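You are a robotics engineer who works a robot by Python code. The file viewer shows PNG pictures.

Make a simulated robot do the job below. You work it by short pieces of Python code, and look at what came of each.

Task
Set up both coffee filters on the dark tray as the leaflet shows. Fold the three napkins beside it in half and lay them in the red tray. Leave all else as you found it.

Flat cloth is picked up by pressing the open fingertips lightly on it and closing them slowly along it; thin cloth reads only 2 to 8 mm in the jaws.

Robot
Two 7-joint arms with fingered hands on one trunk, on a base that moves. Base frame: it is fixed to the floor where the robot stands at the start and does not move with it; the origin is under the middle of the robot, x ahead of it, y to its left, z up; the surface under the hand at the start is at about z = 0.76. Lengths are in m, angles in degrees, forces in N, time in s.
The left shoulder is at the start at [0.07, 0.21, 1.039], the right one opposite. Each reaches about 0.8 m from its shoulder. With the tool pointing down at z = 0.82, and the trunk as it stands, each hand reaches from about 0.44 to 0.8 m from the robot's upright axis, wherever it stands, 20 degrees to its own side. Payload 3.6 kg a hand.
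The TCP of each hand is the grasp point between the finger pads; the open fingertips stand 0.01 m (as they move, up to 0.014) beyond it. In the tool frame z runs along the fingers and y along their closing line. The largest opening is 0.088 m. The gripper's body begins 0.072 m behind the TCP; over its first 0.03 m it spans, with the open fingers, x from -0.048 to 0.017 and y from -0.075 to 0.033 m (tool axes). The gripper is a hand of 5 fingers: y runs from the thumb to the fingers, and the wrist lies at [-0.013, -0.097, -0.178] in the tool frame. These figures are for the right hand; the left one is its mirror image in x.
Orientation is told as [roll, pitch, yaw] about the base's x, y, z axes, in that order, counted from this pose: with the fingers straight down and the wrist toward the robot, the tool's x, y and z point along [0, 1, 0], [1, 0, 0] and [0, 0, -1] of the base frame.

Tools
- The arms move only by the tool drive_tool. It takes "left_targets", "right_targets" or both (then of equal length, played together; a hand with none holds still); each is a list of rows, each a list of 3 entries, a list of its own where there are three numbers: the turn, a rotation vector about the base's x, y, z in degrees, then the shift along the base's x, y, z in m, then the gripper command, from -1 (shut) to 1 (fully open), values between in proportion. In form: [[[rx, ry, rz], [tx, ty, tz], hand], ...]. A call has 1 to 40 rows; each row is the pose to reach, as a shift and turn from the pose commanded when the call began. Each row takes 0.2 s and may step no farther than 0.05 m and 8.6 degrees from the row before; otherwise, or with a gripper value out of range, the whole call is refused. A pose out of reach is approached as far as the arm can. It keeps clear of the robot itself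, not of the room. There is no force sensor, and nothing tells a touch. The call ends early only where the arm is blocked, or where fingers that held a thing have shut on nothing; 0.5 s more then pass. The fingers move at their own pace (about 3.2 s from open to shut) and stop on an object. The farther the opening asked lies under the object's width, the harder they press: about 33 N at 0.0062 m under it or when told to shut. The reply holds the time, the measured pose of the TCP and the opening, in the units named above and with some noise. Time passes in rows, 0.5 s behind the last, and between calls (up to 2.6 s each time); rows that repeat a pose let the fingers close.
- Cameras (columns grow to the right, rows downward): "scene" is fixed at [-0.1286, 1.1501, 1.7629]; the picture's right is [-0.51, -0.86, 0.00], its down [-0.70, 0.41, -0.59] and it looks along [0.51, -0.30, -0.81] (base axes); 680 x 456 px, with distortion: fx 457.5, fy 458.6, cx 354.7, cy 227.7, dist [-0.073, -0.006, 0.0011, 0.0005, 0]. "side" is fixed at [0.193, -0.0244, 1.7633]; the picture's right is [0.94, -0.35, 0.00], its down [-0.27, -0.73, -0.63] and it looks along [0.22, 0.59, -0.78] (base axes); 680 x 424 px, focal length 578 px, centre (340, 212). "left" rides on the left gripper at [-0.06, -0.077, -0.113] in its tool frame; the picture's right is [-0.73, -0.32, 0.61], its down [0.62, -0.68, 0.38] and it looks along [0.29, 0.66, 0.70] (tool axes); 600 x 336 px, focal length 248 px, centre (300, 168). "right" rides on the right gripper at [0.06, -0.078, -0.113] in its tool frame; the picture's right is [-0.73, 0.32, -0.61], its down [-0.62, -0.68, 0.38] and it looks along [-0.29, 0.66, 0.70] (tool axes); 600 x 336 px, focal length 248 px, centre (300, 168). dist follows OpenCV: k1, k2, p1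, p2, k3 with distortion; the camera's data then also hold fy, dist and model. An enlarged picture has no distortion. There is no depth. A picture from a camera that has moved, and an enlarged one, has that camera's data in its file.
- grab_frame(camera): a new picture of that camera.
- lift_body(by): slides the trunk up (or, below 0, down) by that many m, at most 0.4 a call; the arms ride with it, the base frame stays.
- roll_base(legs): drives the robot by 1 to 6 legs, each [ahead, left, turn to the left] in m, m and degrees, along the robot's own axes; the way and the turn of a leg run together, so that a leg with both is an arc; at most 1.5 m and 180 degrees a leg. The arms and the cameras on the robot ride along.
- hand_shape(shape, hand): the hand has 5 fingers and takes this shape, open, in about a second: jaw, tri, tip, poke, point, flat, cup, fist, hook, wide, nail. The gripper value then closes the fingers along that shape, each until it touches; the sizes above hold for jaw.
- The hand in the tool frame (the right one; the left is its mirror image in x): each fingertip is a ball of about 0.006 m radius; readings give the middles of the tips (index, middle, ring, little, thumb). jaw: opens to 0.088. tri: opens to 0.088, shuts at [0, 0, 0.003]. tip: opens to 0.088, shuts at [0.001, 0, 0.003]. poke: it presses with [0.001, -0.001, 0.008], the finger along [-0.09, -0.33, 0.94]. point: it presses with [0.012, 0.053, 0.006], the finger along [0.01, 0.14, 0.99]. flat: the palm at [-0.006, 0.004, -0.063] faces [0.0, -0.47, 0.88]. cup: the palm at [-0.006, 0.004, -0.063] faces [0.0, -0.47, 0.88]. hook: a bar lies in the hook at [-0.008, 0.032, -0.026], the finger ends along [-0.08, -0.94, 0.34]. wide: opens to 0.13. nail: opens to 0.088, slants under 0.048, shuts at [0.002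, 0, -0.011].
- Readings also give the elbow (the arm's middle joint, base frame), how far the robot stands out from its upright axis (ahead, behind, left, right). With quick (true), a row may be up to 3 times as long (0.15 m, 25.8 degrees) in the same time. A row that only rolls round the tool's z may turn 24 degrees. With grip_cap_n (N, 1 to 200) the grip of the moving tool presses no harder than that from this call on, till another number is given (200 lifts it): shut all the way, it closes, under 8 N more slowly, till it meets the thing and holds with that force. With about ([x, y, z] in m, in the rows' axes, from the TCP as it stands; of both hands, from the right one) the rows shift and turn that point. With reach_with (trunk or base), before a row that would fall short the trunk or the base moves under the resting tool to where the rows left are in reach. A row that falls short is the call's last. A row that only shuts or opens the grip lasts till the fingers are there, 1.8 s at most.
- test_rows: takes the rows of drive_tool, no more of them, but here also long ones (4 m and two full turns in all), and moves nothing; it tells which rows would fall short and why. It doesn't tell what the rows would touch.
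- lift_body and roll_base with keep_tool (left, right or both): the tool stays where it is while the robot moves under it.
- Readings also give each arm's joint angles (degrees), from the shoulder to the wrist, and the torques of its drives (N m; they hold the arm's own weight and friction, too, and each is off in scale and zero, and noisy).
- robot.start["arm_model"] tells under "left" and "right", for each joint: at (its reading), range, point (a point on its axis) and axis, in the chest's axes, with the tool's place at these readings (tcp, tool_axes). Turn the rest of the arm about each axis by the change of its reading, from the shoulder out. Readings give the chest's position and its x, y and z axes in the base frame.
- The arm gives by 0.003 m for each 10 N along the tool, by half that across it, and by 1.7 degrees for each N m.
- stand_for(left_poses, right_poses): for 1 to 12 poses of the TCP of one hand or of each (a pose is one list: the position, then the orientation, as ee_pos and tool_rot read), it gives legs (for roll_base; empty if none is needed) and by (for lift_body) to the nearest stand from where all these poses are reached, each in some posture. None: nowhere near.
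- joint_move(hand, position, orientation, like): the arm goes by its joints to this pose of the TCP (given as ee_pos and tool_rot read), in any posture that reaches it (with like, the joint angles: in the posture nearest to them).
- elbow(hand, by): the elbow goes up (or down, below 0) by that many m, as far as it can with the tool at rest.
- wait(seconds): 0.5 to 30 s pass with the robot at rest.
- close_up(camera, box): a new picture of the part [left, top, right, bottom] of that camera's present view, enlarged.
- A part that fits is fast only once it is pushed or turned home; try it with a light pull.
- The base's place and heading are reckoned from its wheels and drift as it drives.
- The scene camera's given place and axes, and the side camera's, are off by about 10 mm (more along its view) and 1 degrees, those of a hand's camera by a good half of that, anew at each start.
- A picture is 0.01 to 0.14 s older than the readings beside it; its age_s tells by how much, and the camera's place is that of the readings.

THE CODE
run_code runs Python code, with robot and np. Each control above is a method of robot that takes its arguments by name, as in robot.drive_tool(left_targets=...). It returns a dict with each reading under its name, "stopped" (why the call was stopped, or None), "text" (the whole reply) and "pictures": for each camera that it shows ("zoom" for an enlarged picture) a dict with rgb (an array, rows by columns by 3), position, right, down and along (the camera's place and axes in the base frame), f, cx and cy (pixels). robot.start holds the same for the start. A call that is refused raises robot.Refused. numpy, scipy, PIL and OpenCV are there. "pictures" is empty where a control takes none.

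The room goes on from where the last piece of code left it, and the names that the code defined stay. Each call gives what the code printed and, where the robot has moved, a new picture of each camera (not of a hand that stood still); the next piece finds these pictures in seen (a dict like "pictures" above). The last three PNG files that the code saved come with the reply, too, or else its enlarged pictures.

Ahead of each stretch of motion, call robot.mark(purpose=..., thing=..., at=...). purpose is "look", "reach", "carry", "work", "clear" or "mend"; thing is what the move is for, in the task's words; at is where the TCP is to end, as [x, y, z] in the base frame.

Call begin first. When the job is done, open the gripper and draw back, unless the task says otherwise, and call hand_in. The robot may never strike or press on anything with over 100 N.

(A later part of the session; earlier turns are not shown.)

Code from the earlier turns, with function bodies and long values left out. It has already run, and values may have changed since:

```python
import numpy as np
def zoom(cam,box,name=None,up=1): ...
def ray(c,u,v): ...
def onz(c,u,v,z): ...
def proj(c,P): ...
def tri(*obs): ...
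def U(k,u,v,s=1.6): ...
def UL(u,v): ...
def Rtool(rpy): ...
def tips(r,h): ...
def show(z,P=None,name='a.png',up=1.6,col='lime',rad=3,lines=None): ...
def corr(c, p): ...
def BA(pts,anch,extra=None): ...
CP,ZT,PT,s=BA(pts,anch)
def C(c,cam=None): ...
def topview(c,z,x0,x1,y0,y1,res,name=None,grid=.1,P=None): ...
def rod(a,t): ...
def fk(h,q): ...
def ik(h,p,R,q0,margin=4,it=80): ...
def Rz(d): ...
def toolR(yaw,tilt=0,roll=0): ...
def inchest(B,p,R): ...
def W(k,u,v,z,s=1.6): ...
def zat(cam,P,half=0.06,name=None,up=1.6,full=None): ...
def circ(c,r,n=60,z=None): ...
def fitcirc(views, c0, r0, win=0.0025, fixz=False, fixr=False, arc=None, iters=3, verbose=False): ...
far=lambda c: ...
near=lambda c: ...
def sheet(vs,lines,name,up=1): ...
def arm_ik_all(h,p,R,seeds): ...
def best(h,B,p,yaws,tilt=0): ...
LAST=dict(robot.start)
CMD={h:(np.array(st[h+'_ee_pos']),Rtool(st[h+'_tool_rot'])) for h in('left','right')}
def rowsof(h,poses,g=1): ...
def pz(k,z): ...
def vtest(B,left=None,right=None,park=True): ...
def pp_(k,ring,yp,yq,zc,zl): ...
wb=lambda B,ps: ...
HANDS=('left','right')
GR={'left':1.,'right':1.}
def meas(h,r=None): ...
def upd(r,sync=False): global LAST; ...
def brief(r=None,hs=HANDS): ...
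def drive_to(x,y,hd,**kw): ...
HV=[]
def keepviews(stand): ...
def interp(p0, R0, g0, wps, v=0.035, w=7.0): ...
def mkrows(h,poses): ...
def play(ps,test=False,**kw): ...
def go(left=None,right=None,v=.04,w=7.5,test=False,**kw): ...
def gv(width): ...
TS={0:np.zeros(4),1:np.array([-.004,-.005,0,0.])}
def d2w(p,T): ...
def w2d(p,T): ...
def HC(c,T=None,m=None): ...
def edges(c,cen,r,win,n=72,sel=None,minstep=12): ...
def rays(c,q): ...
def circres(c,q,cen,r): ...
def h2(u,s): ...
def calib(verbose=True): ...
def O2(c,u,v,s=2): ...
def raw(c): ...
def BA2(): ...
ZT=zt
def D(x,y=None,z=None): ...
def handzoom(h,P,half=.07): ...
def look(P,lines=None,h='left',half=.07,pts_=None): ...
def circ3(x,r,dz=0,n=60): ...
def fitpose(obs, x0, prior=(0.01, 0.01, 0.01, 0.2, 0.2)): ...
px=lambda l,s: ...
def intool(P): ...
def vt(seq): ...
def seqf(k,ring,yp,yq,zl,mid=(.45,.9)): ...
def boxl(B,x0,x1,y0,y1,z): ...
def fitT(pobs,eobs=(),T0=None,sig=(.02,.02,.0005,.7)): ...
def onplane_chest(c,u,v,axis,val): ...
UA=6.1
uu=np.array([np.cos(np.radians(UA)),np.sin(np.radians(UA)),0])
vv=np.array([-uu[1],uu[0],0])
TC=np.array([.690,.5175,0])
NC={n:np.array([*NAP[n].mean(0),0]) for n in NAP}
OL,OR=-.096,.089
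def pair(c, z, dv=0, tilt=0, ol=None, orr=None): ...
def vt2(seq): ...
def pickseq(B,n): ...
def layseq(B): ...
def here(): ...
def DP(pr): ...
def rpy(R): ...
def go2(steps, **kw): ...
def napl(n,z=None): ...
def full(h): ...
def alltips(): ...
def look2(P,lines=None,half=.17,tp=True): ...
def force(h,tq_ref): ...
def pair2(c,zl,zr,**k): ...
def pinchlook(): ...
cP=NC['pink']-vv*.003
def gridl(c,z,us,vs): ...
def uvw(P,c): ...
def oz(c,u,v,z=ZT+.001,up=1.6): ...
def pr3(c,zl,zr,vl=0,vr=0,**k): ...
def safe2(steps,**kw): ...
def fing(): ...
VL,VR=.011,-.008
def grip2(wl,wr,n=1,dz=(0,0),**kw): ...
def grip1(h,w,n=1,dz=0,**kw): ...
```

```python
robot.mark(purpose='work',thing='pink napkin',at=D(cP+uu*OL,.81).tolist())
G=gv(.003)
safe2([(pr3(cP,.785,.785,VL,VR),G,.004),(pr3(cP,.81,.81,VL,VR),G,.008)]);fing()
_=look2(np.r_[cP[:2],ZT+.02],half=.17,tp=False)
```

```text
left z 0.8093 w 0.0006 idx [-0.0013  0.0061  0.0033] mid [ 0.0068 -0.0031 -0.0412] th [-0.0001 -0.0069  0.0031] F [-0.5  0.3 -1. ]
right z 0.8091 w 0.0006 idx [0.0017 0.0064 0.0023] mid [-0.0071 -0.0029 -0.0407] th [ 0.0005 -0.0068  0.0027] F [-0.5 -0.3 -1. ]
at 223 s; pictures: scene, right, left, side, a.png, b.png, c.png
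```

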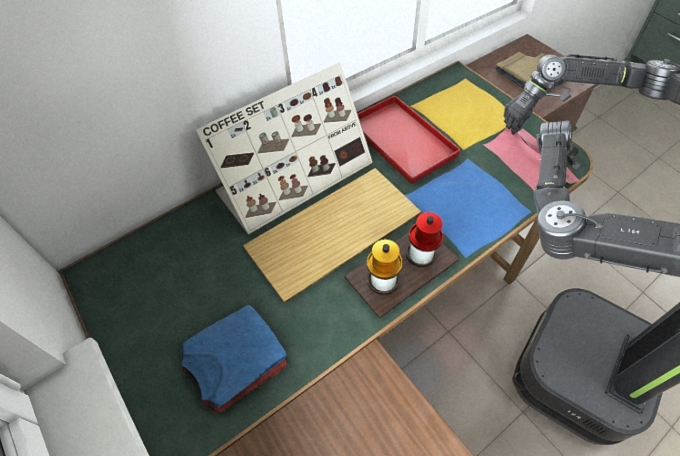

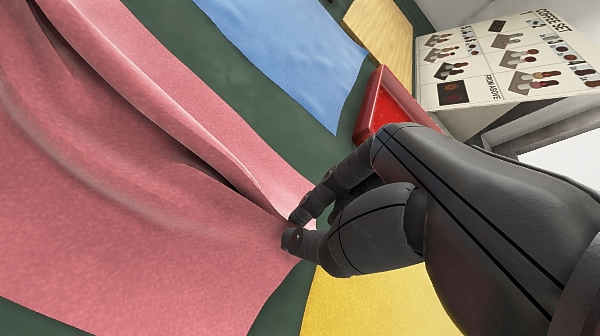

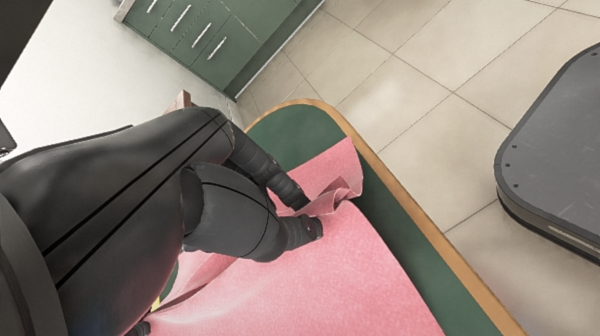

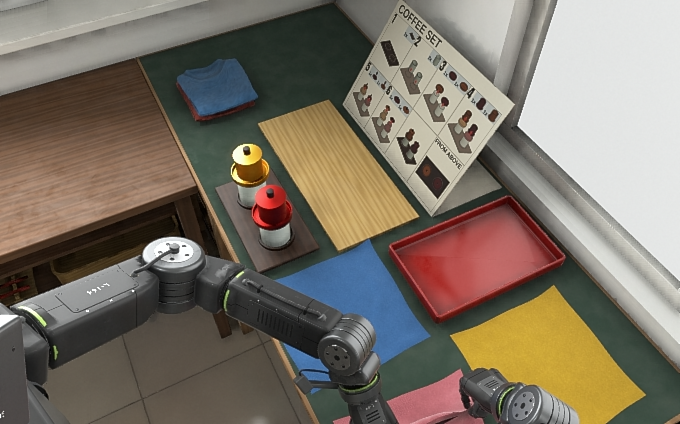

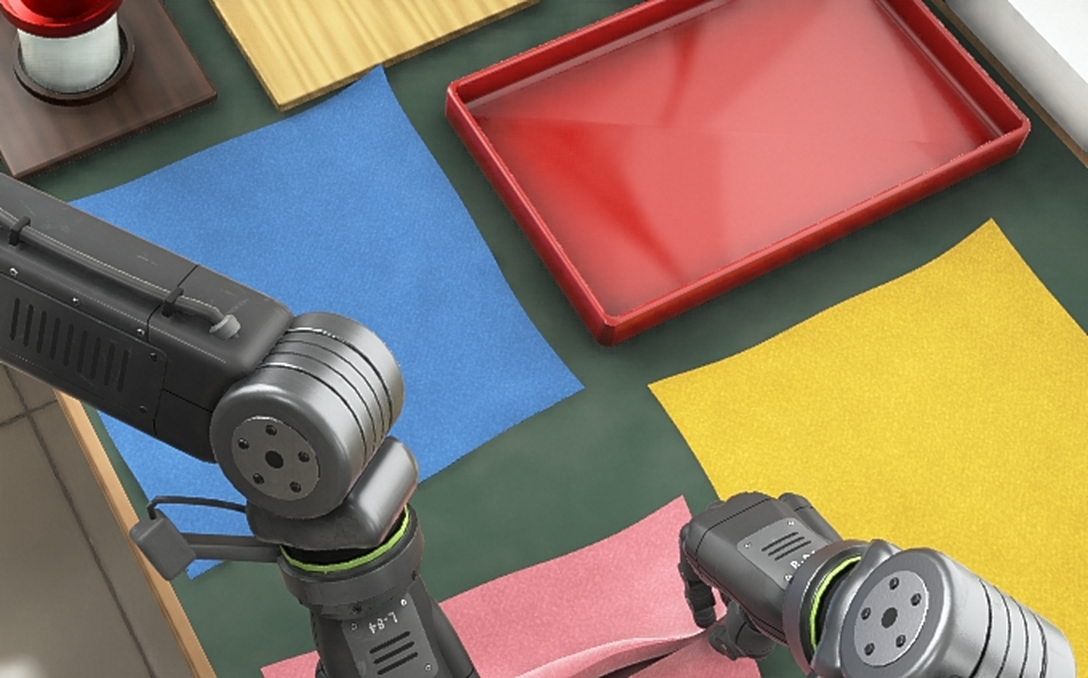

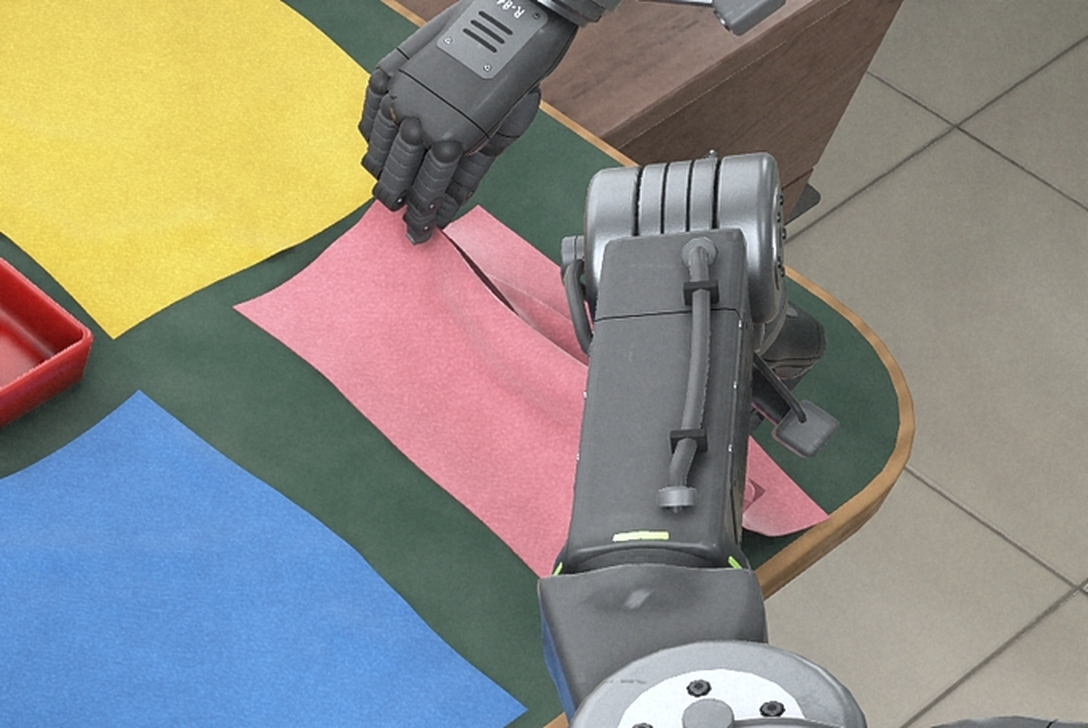

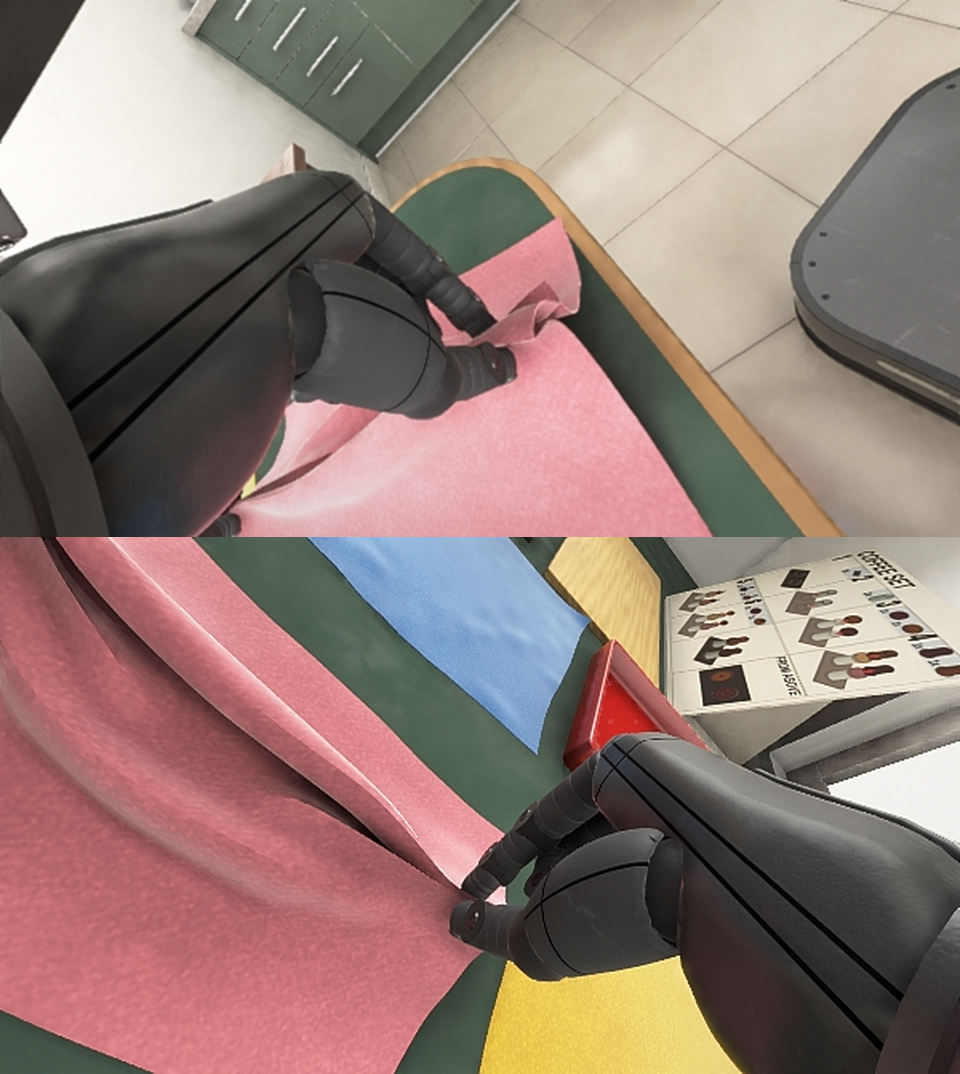

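```python
robot.mark(purpose='work',thing='pink napkin',at=D(cP+uu*OL,.915).tolist())
safe2([(pr3(cP,.915,.915,0,0,ol=OL-.001,orr=OR+.001),G,.015)]);fing()
_=look2(np.r_[cP[:2],ZT+.09],half=.19,tp=False)
```

```text
left z 0.9145 w 0.0006 idx [-0.0013  0.0061  0.0033] mid [ 0.0068 -0.0031 -0.0412] th [-0.0001 -0.0069  0.0031] F [-2.4 -0.2 -0.9]
right z 0.9142 w 0.0006 idx [0.0017 0.0064 0.0023] mid [-0.0071 -0.0029 -0.0407] th [ 0.0005 -0.0068  0.0027] F [-1.5 -0.4 -1.3]
at 226 s; pictures: scene, right, left, side, a.png, b.png, c.png
```

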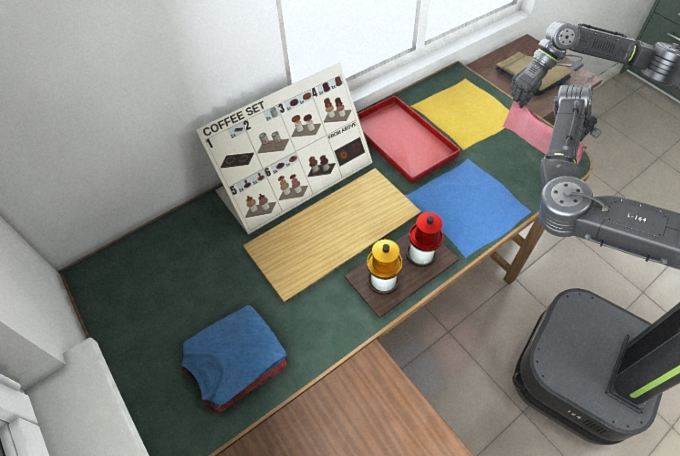

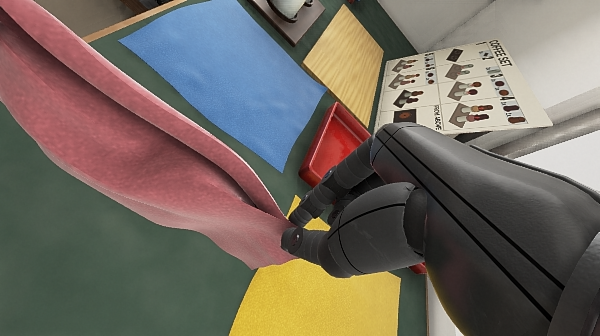

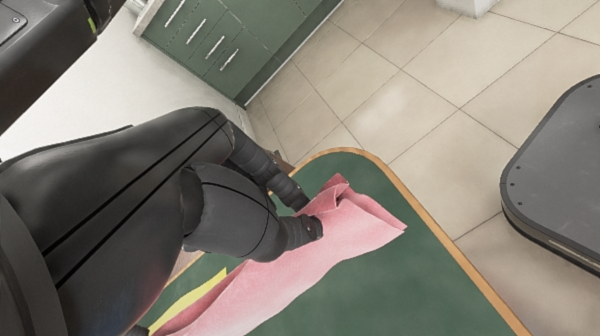

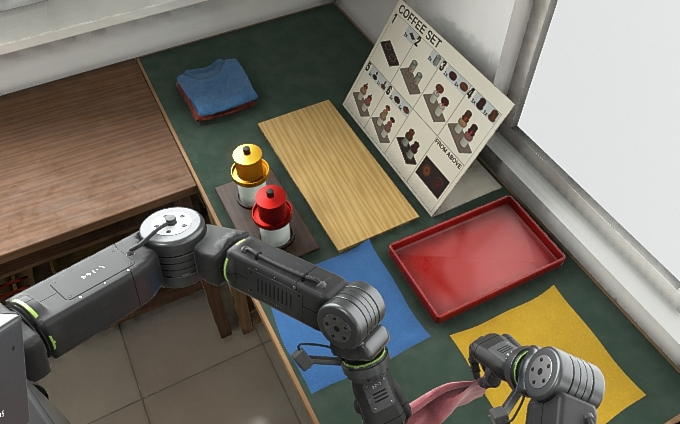

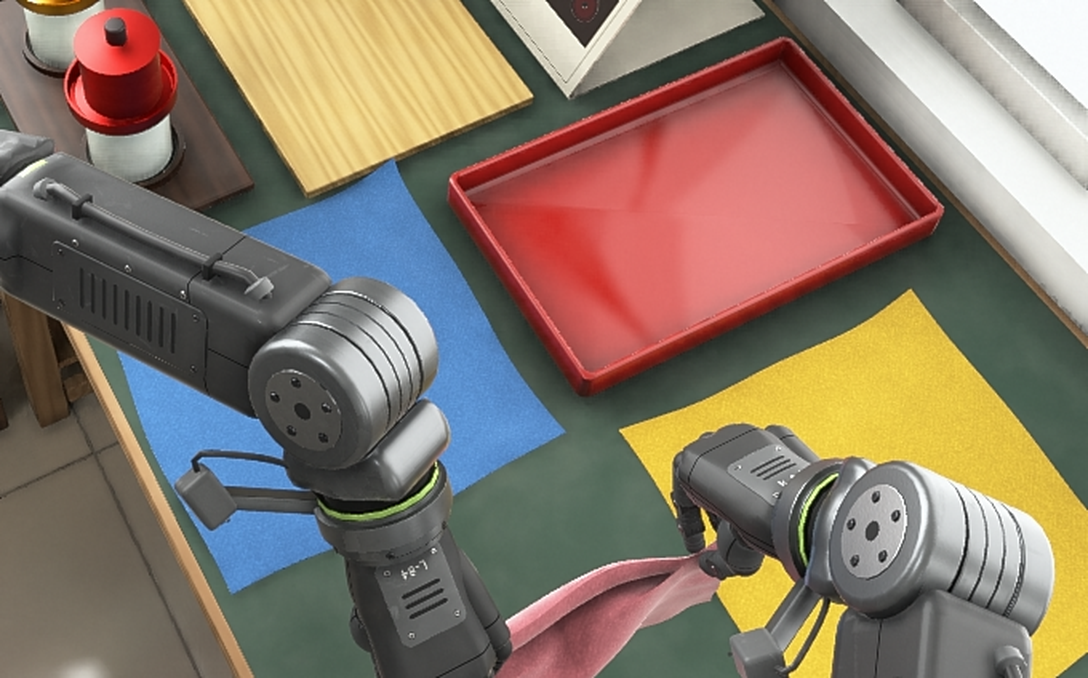

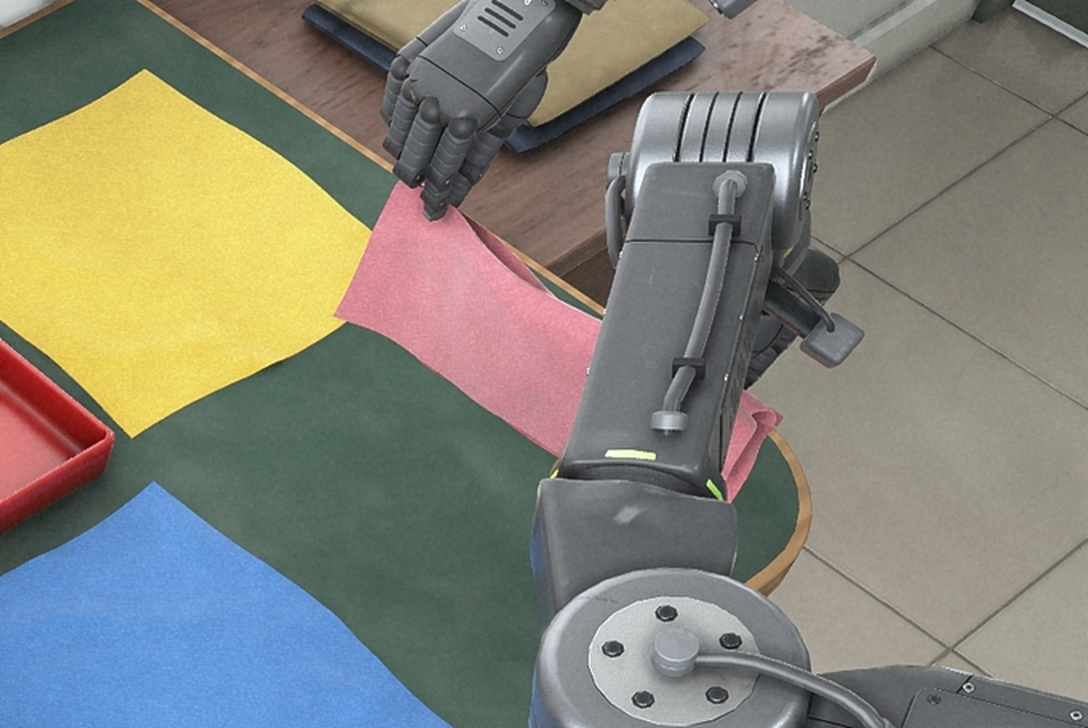

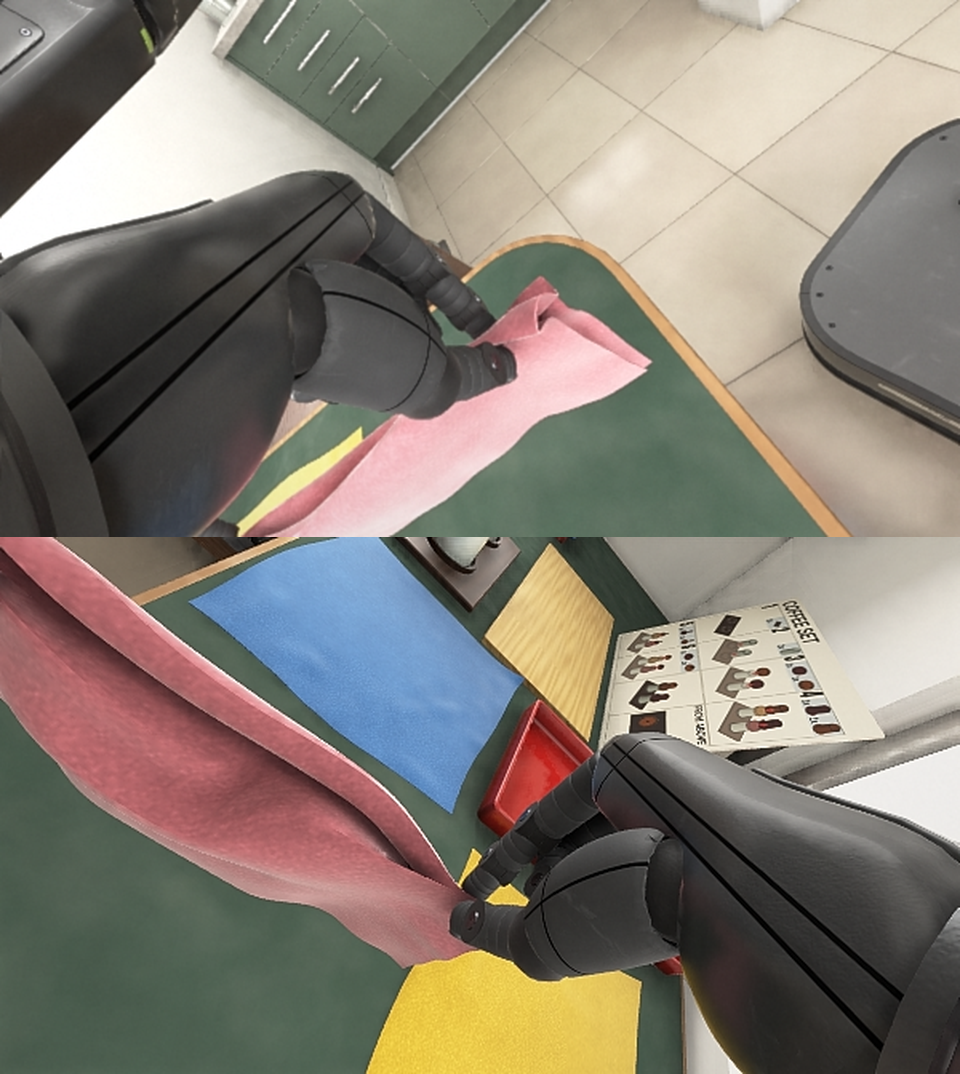

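```python
va,vb,vl,vr=_
def onv(c,u,v,cen,dv=0,up=1.6):
    o,d=ray(c,(u+.5)/up-.5,(v+.5)/up-.5);p=np.r_[cen[:2],0]+vv*dv;return o+d*np.dot(p-o,vv)/np.dot(d,vv)
for nm,(u,v) in dict(farcorner=(335,315),fartop=(400,182),pinch=(440,210),midtop=(560,300),midbot=(480,410),neartop=(782,415),near2=(765,412)).items(): print(nm,uvw(onv(vb,u,v,cP),cP))
for nm,(u,v) in dict(nearcorner=(650,365),crest=(557,293),c2=(543,276),valley=(538,332)).items(): print(nm,uvw(onv(vl,u,v,cP),cP))
zl=HC(handzoom('left',np.r_[cP[:2],.89]+uu*(OL-.02),.06));show(zl,None,'a.png',2)
zs=C(zat('scene',np.r_[cP[:2],.87]+uu*(-.12),.06));show(zs,None,'b.png',1.6)
zs2=C(zat('side',np.r_[cP[:2],.9]+uu*(.03),.08));show(zs2,None,'c.png',1.6)
```

```text
farcorner [[0.1285 0.     0.8027]]
fartop [[ 0.1175 -0.      0.9084]]
pinch [[0.0884 0.     0.9084]]
midtop [[ 0.0032 -0.      0.9053]]
midbot [[ 0.0199 -0.      0.8108]]
neartop [[-0.129   0.      0.9258]]
near2 [[-0.1209 -0.      0.9214]]
nearcorner [[-0.1274 -0.      0.8125]]
crest [[-0.1297  0.      0.9176]]
c2 [[-0.1316  0.      0.9298]]
valley [[-0.1131  0.      0.905 ]]
at 226 s; pictures: a.png, b.png, c.png
```

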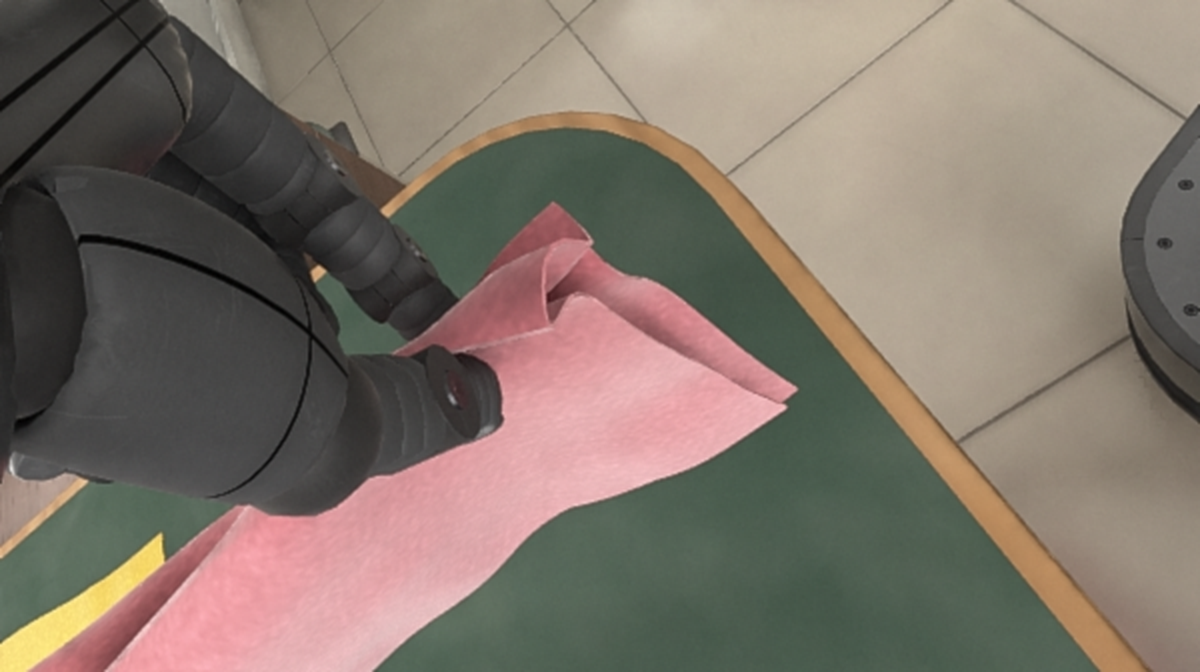

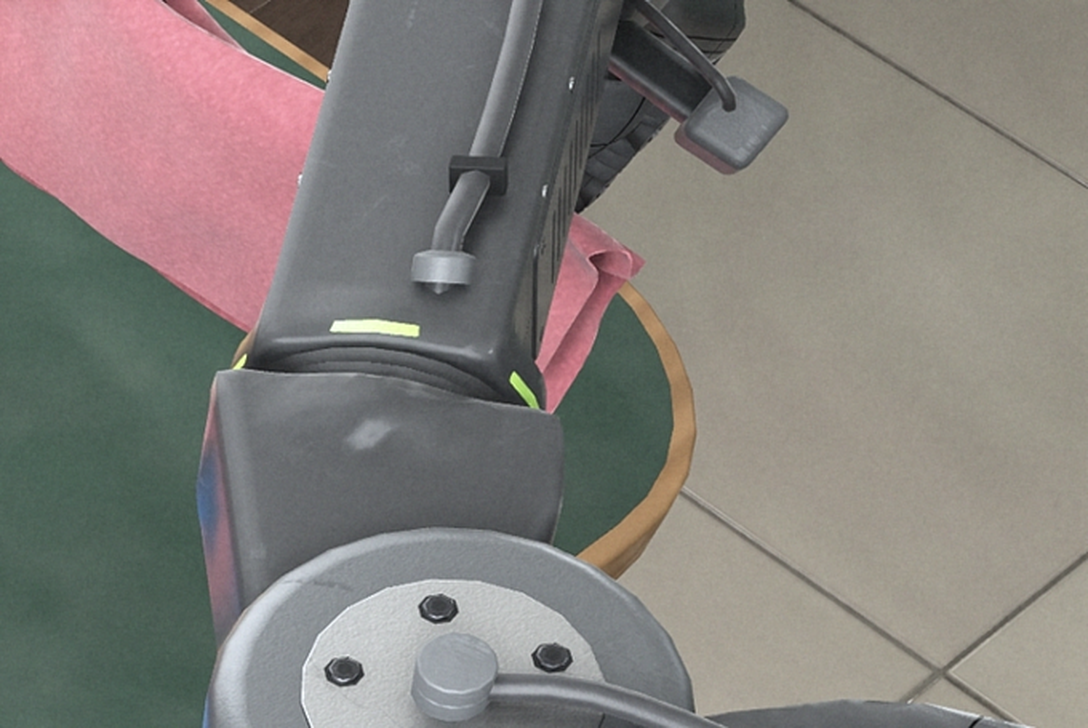

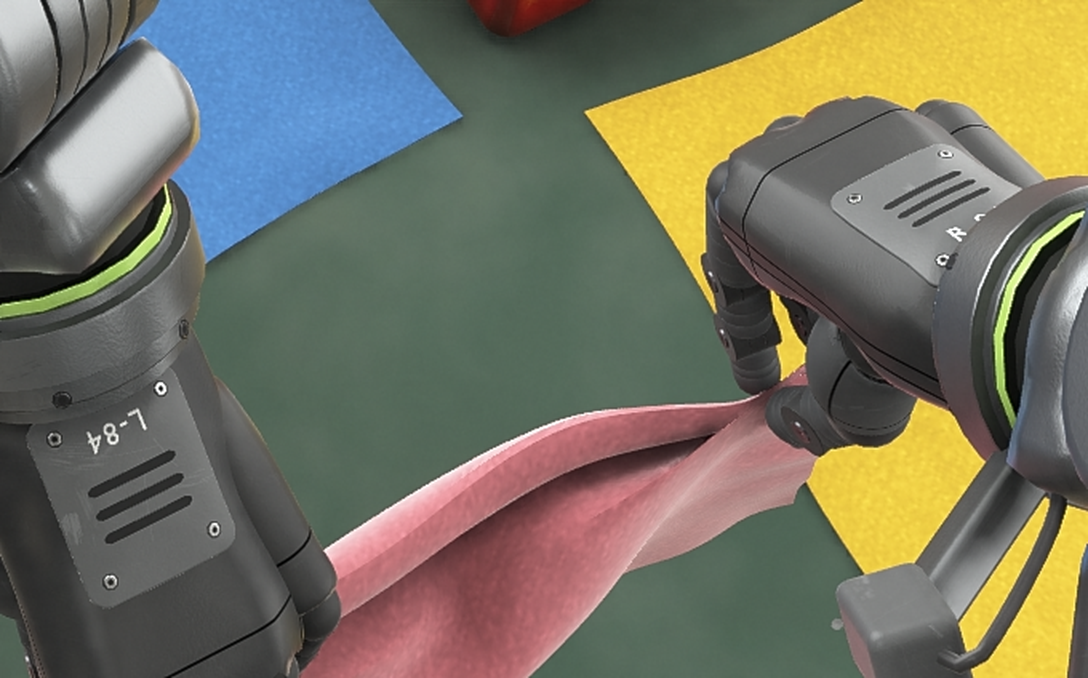

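```python
print(PT.keys()); print({k:np.round(v,4) for k,v in PT.items() if 'tray' in str(k) or 'T' in str(k)}); brief()
```

```text
dict_keys(['y_mp', 'y_pp', 'y_pm', 'y_mm', 'p_pp', 'p_pm', 'p_mp', 'b_pm', 'b_mp', 'b_mm', 'b_pp', 'dt_pm', 'dt_mm', 'dt_mp', 'dt_pp', 'bd_mm', 'bd_pp', 'glid_top', 'rlid_top', 'rpr_top', 'gpr_top', 'cupA_top', 'cupB_top', 'gch_top', 'rch_top', 'gs_c', 'rs_c', 'ringR', 'ringL', 'rt_mp', 'rt_mm', 'rt_pm', 'bd_pm', 'p_mm'])
{}
t 225.4 stopped None base [-0.1, 0.1585, 25.9] chest [-0.0933, 0.1614, 1.1195]
  left [0.336, 0.2241, 0.9145] [0.0, 0.1, -83.2] w 0.0006 cmd [0.336  0.2241 0.9146] q [77.1, 9.7, -78.9, 90.2, 96.4, -67.0, -33.3] elb [0.135, 0.533, 1.056]
  right [0.5216, 0.2457, 0.9142] [0.0, 0.3, 96.8] w 0.0006 cmd [0.5217 0.2461 0.9146] q [72.1, 43.2, -64.7, 76.0, 99.1, -71.7, -44.5] elb [0.351, -0.068, 1.057]
at 226 s; pictures: none, as the robot has not moved
```

```python
STK=[np.array([.304,.832]),np.array([.318,.705])]
def armW(h,q,B):
    p,R,P,A=fk(h,q);r=Rz(B[2]);o=np.array([B[0],B[1],B[3]])
    return (np.vstack([P,p])@r.T)+o
def clear_stack(PW):
    pts=np.vstack([np.linspace(PW[1],PW[3],12),np.linspace(PW[3],PW[5],12),np.linspace(PW[5],PW[7],6)])
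    best=9
    for s in STK:
        dr=np.maximum(np.linalg.norm(pts[:,:2]-s,axis=1)-.035,0);dz=np.maximum(pts[:,2]-.926,0)
        best=min(best,np.hypot(dr,dz).min())
    return best-.055
def family(h,B,pr,q0):
    p,R=inchest(B,*pr);q,e=ik(h,p,R,q0,margin=1);out=[]
    if e>1e-3: return out
    for sg in(1,-1):
        qq=q.copy();prev=None
        for k in range(60):
            pp,RR,P,A=fk(h,qq);J=np.concatenate([np.cross(A,pp-P),.2*A],1).T
            n=np.linalg.svd(J)[2][-1]
            if prev is None: n=n*sg
            elif n@prev<0: n=-n
            prev=n;q2,e=ik(h,p,R,qq+n*3,margin=1)
            if e>6e-4 or np.linalg.norm(q2-qq)<.8: break
            qq=q2;out.append(qq.copy())
    out.append(q);return sorted(out,key=lambda q:armW(h,q,B)[3][2])
def desc(h,B,pr):
    F=family(h,B,pr,LAST[h+'_joint angles'])
    if not F: return 'none'
    s=''
    for q in(F[0],F[-1]):
        PW=armW(h,q,B);s+=' elb %s clr %.3f q %s |'%(np.round(PW[3],3),clear_stack(PW),np.round(q).astype(int))
    q,e=ik(h,*inchest(B,*pr),LAST[h+'_joint angles'],margin=1);PW=armW(h,q,B)
    return s+' near: elb %s clr %.3f'%(np.round(PW[3],3),clear_stack(PW))
print(np.round(armW('left',LAST['left_joint angles'],here()),3))
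for B in [(.176,.378,22,1.119),(.176,.378,22,1.16),(.176,.33,25,1.119),(.176,.33,30,1.119),(.176,.30,35,1.119)]:
    print(B)
    for nm,pr in(('lay',pair(TC,.782,.04)),('yel',pair(NC['yellow'],.77))):
        for h,x in zip(HANDS,pr): print('  ',nm,h[0],desc(h,B,x))
```

```text
[[-0.093  0.318  1.12 ]
 [-0.122  0.379  1.12 ]
 [-0.049  0.432  1.1  ]
 [ 0.138  0.532  1.057]
 [ 0.217  0.475  1.065]
 [ 0.337  0.32   1.095]
 [ 0.341  0.288  1.051]
 [ 0.337  0.223  0.916]]
(0.176, 0.378, 22, 1.119)
   lay l  elb [0.328 0.764 0.921] clr -0.040 q [ 44  22 -54  91  77 -80 -55] | elb [0.416 0.767 1.159] clr 0.147 q [ 102   15 -139   91  163  -28  -90] | near: elb [0.351 0.806 0.996] clr 0.017
   lay r  elb [0.553 0.31  0.947] clr 0.369 q [ 51   0 -17  49  46 -80 -62] | elb [0.616 0.287 1.097] clr 0.387 q [  89   11 -132   49  163  -39  -74] | near: elb [0.6   0.259 1.003] clr 0.387
   yel l  elb [0.381 0.537 0.911] clr 0.069 q [ 38 -22 -58  65  47 -75 -43] | elb [0.467 0.572 1.086] clr 0.141 q [  86  -22 -122   65  127  -28  -40] | near: elb [0.442 0.592 0.99 ] clr 0.076
   yel r  elb [0.54  0.071 0.952] clr 0.446 q [ 36  45 -28  71  87 -80 -72] | elb [0.6   0.079 1.123] clr 0.446 q [  97   50 -140   71  163  -45  -99] | near: elb [0.559 0.046 1.011] clr 0.446
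(0.176, 0.378, 22, 1.16)
   lay l  elb [0.318 0.744 0.939] clr -0.041 q [ 38  19 -51  86  73 -80 -61] | elb [0.422 0.762 1.167] clr 0.152 q [  95   14 -139   86  163  -27  -93] | near: elb [0.35  0.797 1.019] clr 0.041
   lay r  elb [0.543 0.329 0.986] clr 0.352 q [ 50  -5  -6  40  36 -77 -71] | elb [0.608 0.299 1.101] clr 0.387 q [  82    8 -131   40  163  -40  -78] | near: elb [0.59  0.277 1.03 ] clr 0.387
   yel l  elb [0.376 0.535 0.948] clr 0.084 q [ 36 -22 -60  59  48 -69 -48] | elb [0.459 0.568 1.083] clr 0.153 q [  77  -22 -120   59  119  -30  -42] | near: elb [0.431 0.58  1.012] clr 0.097
   yel r  elb [0.533 0.091 0.971] clr 0.464 q [ 33  40 -23  65  81 -80 -77] | elb [0.602 0.088 1.131] clr 0.464 q [  88   49 -134   65  163  -44 -102] | near: elb [0.559 0.06  1.035] clr 0.464
(0.176, 0.33, 25, 1.119)
   lay l  elb [0.315 0.735 0.939] clr -0.042 q [ 48  23 -57  85  84 -80 -62] | elb [0.392 0.737 1.151] clr 0.135 q [ 100   17 -138   85  163  -35  -95] | near: elb [0.33  0.767 0.998] clr 0.019
   lay r  elb [0.552 0.311 0.964] clr 0.370 q [ 54  -6  -6  40  34 -78 -65] | elb [0.612 0.282 1.083] clr 0.387 q [  87    7 -132   40  163  -41  -71] | near: elb [0.601 0.26  1.009] clr 0.387
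   yel l  elb [0.363 0.51  0.9  ] clr 0.099 q [ 35 -20 -54  70  46 -80 -48] | elb [0.459 0.542 1.117] clr 0.174 q [  93  -22 -131   70  152  -24  -59] | near: elb [0.427 0.582 0.988] clr 0.082
   yel r  elb [0.549 0.05  0.939] clr 0.484 q [ 33  43 -24  74  82 -80 -67] | elb [0.616 0.057 1.127] clr 0.484 q [  98   49 -141   74  163  -40  -95] | near: elb [0.576 0.019 1.01 ] clr 0.484
(0.176, 0.33, 30, 1.119)
   lay l  elb [0.311 0.724 0.945] clr -0.036 q [ 52  17 -60  79  84 -80 -65] | elb [0.379 0.727 1.142] clr 0.127 q [  98   10 -136   79  163  -39  -95] | near: elb [0.323 0.753 0.996] clr 0.013
   lay r  elb [0.562 0.299 0.938] clr 0.382 q [ 49   3 -11  52  42 -80 -59] | elb [0.635 0.274 1.102] clr 0.387 q [  91   16 -134   52  163  -35  -70] | near: elb [0.621 0.242 1.003] clr 0.387
   yel l  elb [0.367 0.521 0.922] clr 0.094 q [ 41 -22 -63  63  55 -74 -48] | elb [0.435 0.56  1.067] clr 0.140 q [  82  -22 -117   63  123  -35  -47] | near: elb [0.41  0.567 0.989] clr 0.086
   yel r  elb [0.551 0.047 0.937] clr 0.471 q [ 25  47 -15  79  83 -80 -66] | elb [0.623 0.056 1.134] clr 0.471 q [ 102   57 -145   79  163  -38  -96] | near: elb [0.583 0.014 1.024] clr 0.471
(0.176, 0.3, 35, 1.119)
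   lay l  elb [0.304 0.695 0.963] clr -0.018 q [ 57  13 -65  70  89 -80 -72] | elb [0.359 0.696 1.129] clr 0.115 q [  95    6 -134   70  163  -46  -98] | near: elb [0.311 0.714 0.999] clr 0.011
   lay r  elb [0.567 0.293 0.935] clr 0.387 q [ 48   4  -8  53  39 -80 -57] | elb [0.644 0.269 1.105] clr 0.387 q [  91   19 -135   53  163  -33  -68] | near: elb [0.632 0.234 1.004] clr 0.387
   yel l  elb [0.36  0.513 0.936] clr 0.106 q [ 46 -22 -69  61  64 -72 -51] | elb [0.41  0.548 1.048] clr 0.134 q [  77  -22 -111   61  117  -42  -51] | near: elb [0.39  0.547 0.989] clr 0.097
   yel r  elb [0.558 0.035 0.929] clr 0.486 q [ 18  48  -7  82  81 -80 -63] | elb [0.635 0.04  1.134] clr 0.486 q [ 104   62 -146   82  159  -35  -91] | near: elb [ 0.599 -0.001  1.034] clr 0.486
at 226 s; pictures: none, as the robot has not moved
```

```python
def pair(c,z,dv=0,tilt=0,ol=None,orr=None,fw=0):
    # tilt>0: fingertips lean toward -v ; fw>0: fingertips lean toward +u
    Rt=rod(uu,np.radians(-tilt))@rod(vv,np.radians(-fw));c=np.array([c[0],c[1],z])+vv*dv
    return (c+uu*(OL if ol is None else ol),Rt@toolR(UA-90)),(c+uu*(OR if orr is None else orr),Rt@toolR(UA+90))
print(pair(TC,.8,fw=15)[0][1][:,2],pair(TC,.8,tilt=15)[0][1][:,2])
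def lay2(B,fw): return [(B,pair(TC,.90,-.125,fw=fw)),(B,pair(TC,.865,-.07,fw=fw)),(B,pair(TC,.78,.045,fw=fw)),(B,pair(TC,.88,.045,fw=fw))]
def pick2(B,n,fw): return [(B,pair(NC[n],z,fw=fw)) for z in(.86,.769,.91)]
for B in [(.156,.378,22,1.119),(.156,.378,22,1.15),(.146,.36,22,1.14),(.136,.36,22,1.119)]:
    for fw in(0,12):
        print(B,fw,vt2(lay2(B,fw)+pick2(B,'yellow',fw)))
```

```text
[ 0.2574  0.0275 -0.9659] [ 0.0275 -0.2574 -0.9659]
(0.156, 0.378, 22, 1.119) 0 every row is in reach
(0.156, 0.378, 22, 1.119) 12 every row is in reach
(0.156, 0.378, 22, 1.15) 0 every row is in reach
(0.156, 0.378, 22, 1.15) 12 every row is in reach
(0.146, 0.36, 22, 1.14) 0 right hand would fall short: row 3 (row 3: the arm is stretched; short by 0.021 m and 0.0 degrees; another posture of the arm reaches the last pose
(0.146, 0.36, 22, 1.14) 12 every row is in reach
(0.136, 0.36, 22, 1.119) 0 right hand would fall short: row 3 (row 3: the arm is stretched; short by 0.028 m and 0.0 degrees; another posture of the arm reaches the last pose
(0.136, 0.36, 22, 1.119) 12 every row is in reach
at 226 s; pictures: scene, side
```

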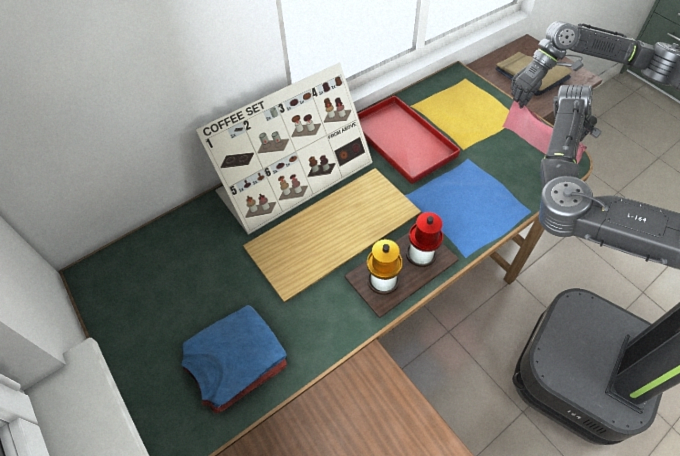

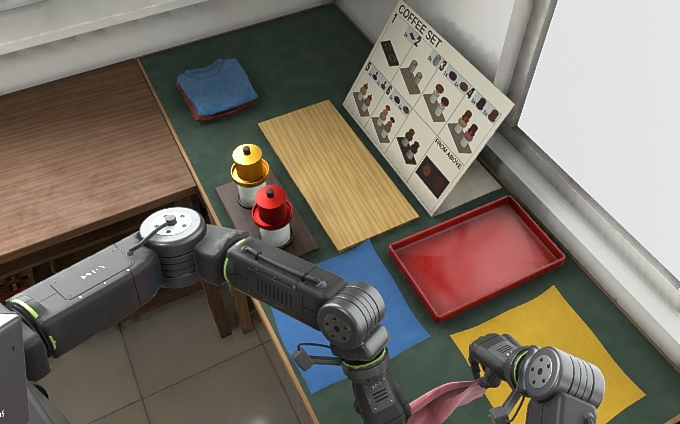

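```python
for B in [(.14,.36,22,1.119),(.14,.36,22,1.16),(.14,.36,22,1.19)]:
    print(B,vt2(lay2(B,12)+pick2(B,'yellow',12)))
    for nm,pr in(('lay',pair(TC,.78,.045,fw=12)),('yel',pair(NC['yellow'],.77,fw=12))):
        for h,x in zip(HANDS,pr): print('  ',nm,h[0],desc(h,B,x))
```

```text
(0.14, 0.36, 22, 1.119) every row is in reach
   lay l  elb [0.28  0.726 0.897] clr -0.055 q [ 37  18 -43  90  67 -80 -66] | elb [0.372 0.761 1.154] clr 0.114 q [ 101   18 -138   90  163  -20 -100] | near: elb [0.307 0.796 0.995] clr 0.014
   lay r  elb [0.508 0.322 0.956] clr 0.337 q [ 52  -7  -6  43  31 -71 -73] | elb [0.573 0.29  1.089] clr 0.385 q [  88    7 -135   43  163  -31  -79] | near: elb [0.56  0.264 1.006] clr 0.385
   yel l  elb [0.332 0.516 0.9  ] clr 0.090 q [ 34 -22 -53  68  36 -72 -52] | elb [0.433 0.556 1.104] clr 0.157 q [  90  -22 -127   68  118  -17  -35] | near: elb [0.407 0.589 0.993] clr 0.070
   yel r  elb [0.496 0.09  0.919] clr 0.464 q [ 32  35 -12  71  70 -80 -79] | elb [0.566 0.065 1.119] clr 0.464 q [  96   50 -137   71  163  -34 -105] | near: elb [0.526 0.035 1.007] clr 0.464
(0.14, 0.36, 22, 1.16) every row is in reach
   lay l  elb [0.27  0.699 0.916] clr -0.055 q [ 32  14 -37  85  61 -80 -74] | elb [0.377 0.757 1.161] clr 0.118 q [  94   17 -137   85  163  -20 -103] | near: elb [0.305 0.786 1.019] clr 0.029
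   lay r  elb [0.512 0.323 1.003] clr 0.344 q [ 54  -6  -7  33  34 -63 -77] | elb [0.561 0.304 1.089] clr 0.385 q [  80    4 -132   33  163  -33  -83] | near: elb [0.547 0.286 1.034] clr 0.383
   yel l  elb [0.326 0.513 0.936] clr 0.099 q [ 32 -22 -53  62  36 -66 -56] | elb [0.428 0.554 1.102] clr 0.167 q [  81  -22 -127   62  113  -19  -37] | near: elb [0.397 0.577 1.013] clr 0.089
   yel r  elb [0.488 0.115 0.942] clr 0.476 q [ 30  29  -6  65  63 -80 -86] | elb [0.567 0.074 1.126] clr 0.481 q [  86   48 -131   65  163  -34 -109] | near: elb [0.525 0.048 1.03 ] clr 0.481
(0.14, 0.36, 22, 1.19) every row is in reach
   lay l  elb [0.265 0.677 0.933] clr -0.044 q [ 28  10 -33  81  56 -80 -80] | elb [0.379 0.753 1.164] clr 0.120 q [  89   16 -136   81  163  -20 -106] | near: elb [0.305 0.776 1.036] clr 0.039
   lay r  elb [0.527 0.334 1.07 ] clr 0.356 q [ 64  -3 -64  11  95 -47 -84] | elb [0.527 0.335 1.07 ] clr 0.356 q [  70   -4 -128   11  163  -42  -90] | near: elb [0.527 0.334 1.07 ] clr 0.356
   yel l  elb [0.327 0.513 0.966] clr 0.108 q [ 32 -22 -55  56  38 -60 -59] | elb [0.419 0.55  1.099] clr 0.171 q [  74  -22 -125   56  109  -21  -41] | near: elb [0.388 0.565 1.03 ] clr 0.105
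   yel r  elb [0.485 0.137 0.962] clr 0.477 q [ 30  24   0  60  57 -80 -93] | elb [0.566 0.083 1.129] clr 0.494 q [  79   46 -125   60  163  -35 -111] | near: elb [0.524 0.062 1.046] clr 0.494
at 226 s; pictures: scene, side
```

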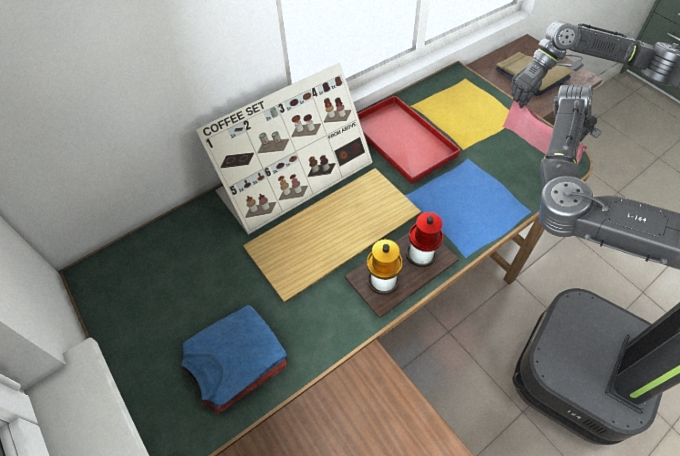

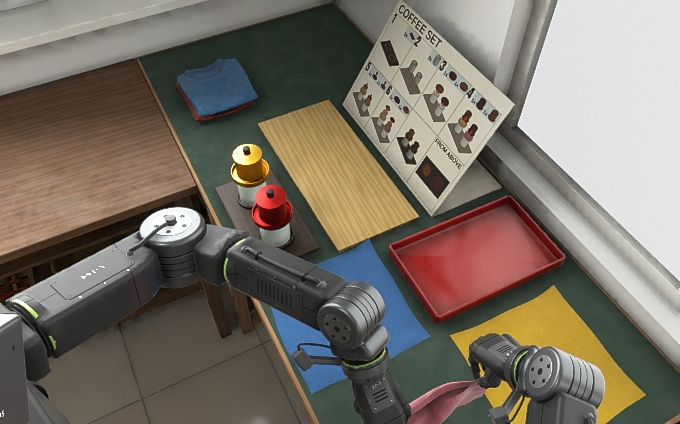

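```python
robot.mark(purpose='carry',thing='pink napkin',at=[.57,.38,.945])
upd(robot.lift_body(by=.03),True)
upd(robot.elbow(hand='left',by=.06),True);brief()
drive_to(.135,.357,22);brief();fing()
ST=4;TS[4]=TS[3].copy();keepviews(4)
print(LAST['text'][-400:])
```

```text
t 228.5 stopped None base [-0.1, 0.1585, 25.9] chest [-0.0931, 0.1612, 1.1485]
  left [0.3361, 0.2241, 0.9447] [0.1, 0.1, -83.2] w 0.0006 cmd [0.3361 0.2241 0.9447] q [88.9, 10.5, -93.0, 90.3, 109.5, -55.2, -36.4] elb [0.138, 0.539, 1.141]
  right [0.5218, 0.2456, 0.9443] [0.0, 0.2, 96.8] w 0.0006 cmd [0.5218 0.2456 0.9443] q [72.5, 43.3, -65.1, 75.9, 99.5, -71.6, -44.5] elb [0.351, -0.068, 1.088]
t 231.3 stopped None base [0.1409, 0.3654, 22.6] chest [0.1438, 0.3634, 1.1484]
  left [0.5758, 0.4012, 0.9442] [0.0, 0.0, -86.5] w 0.0006 cmd [0.5758 0.4012 0.9442] q [88.8, 10.5, -92.9, 90.2, 109.6, -55.3, -36.4] elb [0.396, 0.727, 1.141]
  right [0.7622, 0.4126, 0.9434] [0.0, 0.1, 93.5] w 0.0006 cmd [0.7622 0.4126 0.9434] q [72.4, 43.3, -65.1, 76.0, 99.5, -71.4, -44.5] elb [0.573, 0.108, 1.087]
left z 0.9442 w 0.0006 idx [-0.0013  0.0061  0.0033] mid [ 0.0068 -0.0031 -0.0412] th [-0.0001 -0.0069  0.0031] F [-3.8 -1.4 -2.3]
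right z 0.9434 w 0.0006 idx [0.0017 0.0064 0.0023] mid [-0.0071 -0.0029 -0.0407] th [ 0.0005 -0.0068  0.0027] F [-0.8 -0.2 -1.9]
.4, 43.3, -65.1, 76.0, 99.5, -71.4, -44.5]
right_joint torques: [16.47, 0.76, 7.85, -0.06, 0.26, 0.16, 0.13]
right_elbow: [0.573, 0.108, 1.087]
trunk travel left (down, up): [-0.684, 0.256]
robot x, y, heading: [0.1409, 0.3654, 22.6]
stands out: [0.65, 0.27, 0.29, 0.48]
chest position: [0.1438, 0.3634, 1.1484]
chest axes: [[0.9236, 0.3832, -0.0042], [-0.3832, 0.9237, 0.001], [0.0043, 0.0007, 1.0]]
at 232 s; pictures: scene, right, left, side
```

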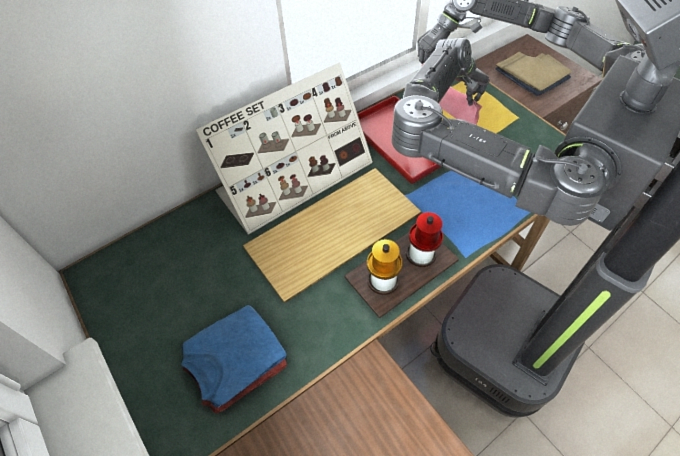

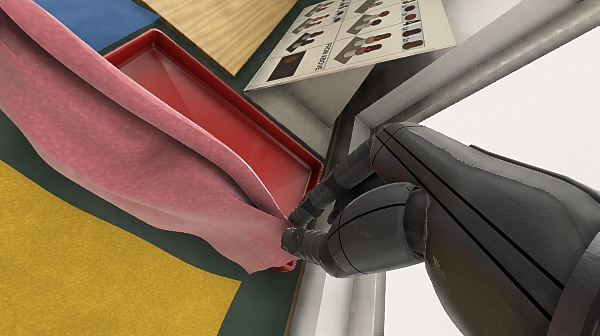

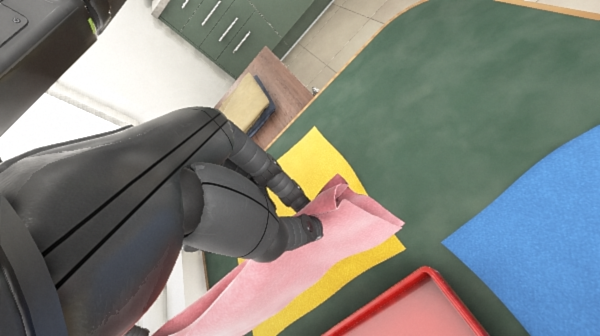

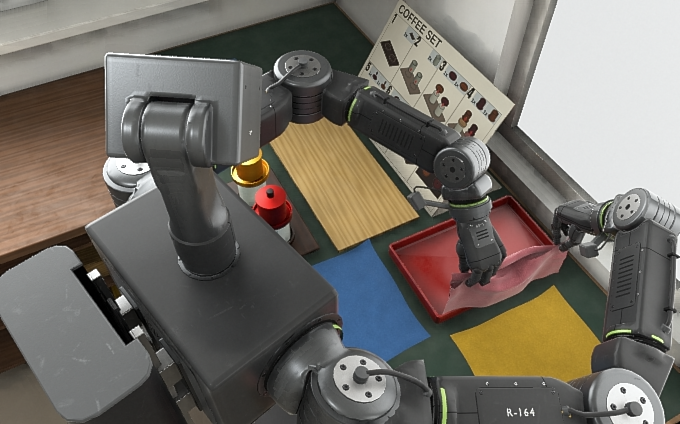

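```python
Lv,Rv=[c for c in HV if c['stand']==4 and c['cam']=='left'][-1],[c for c in HV if c['stand']==4 and c['cam']=='right'][-1]
for nm,c in(('L',Lv),('R',Rv)):
    for k in ['y_mm','y_mp','y_pp','b_pm','b_pp','bd_pm','rt_mm','rt_mp','rt_pm']:
        u,v=proj(HC(c),PT[k])[0]
        if 0<u<600 and 0<v<336: print(nm,k,round(u,1),round(v,1),np.round(PT[k],4))
P_=[PT[k] for k in ['y_mm','y_mp','y_pp','b_pm','b_pp','bd_pm','rt_mm','rt_mp','rt_pm']]
show(HC(Lv),np.array(P_),'a.png',2.4);show(HC(Rv),np.array(P_),'b.png',2.4)
```

```text
L y_mm 225.5 267.6 [0.5891 0.1281 0.7621]
R y_mp 294.4 194.4 [0.5634 0.3783 0.7626]
R y_pp 401.1 279.1 [0.8114 0.4059 0.7618]
R b_pm 280.4 172.8 [0.5284 0.3895 0.7623]
R b_pp 327.6 86.9 [0.5018 0.6352 0.7728]
R bd_pm 367.4 126.8 [0.627  0.6544 0.7707]
R rt_mm 306.8 167.5 [0.5494 0.4092 0.7877]
R rt_mp 336.8 100.5 [0.5293 0.5925 0.7916]
R rt_pm 432.0 271.6 [0.851  0.4431 0.7917]
at 232 s; pictures: a.png, b.png
```

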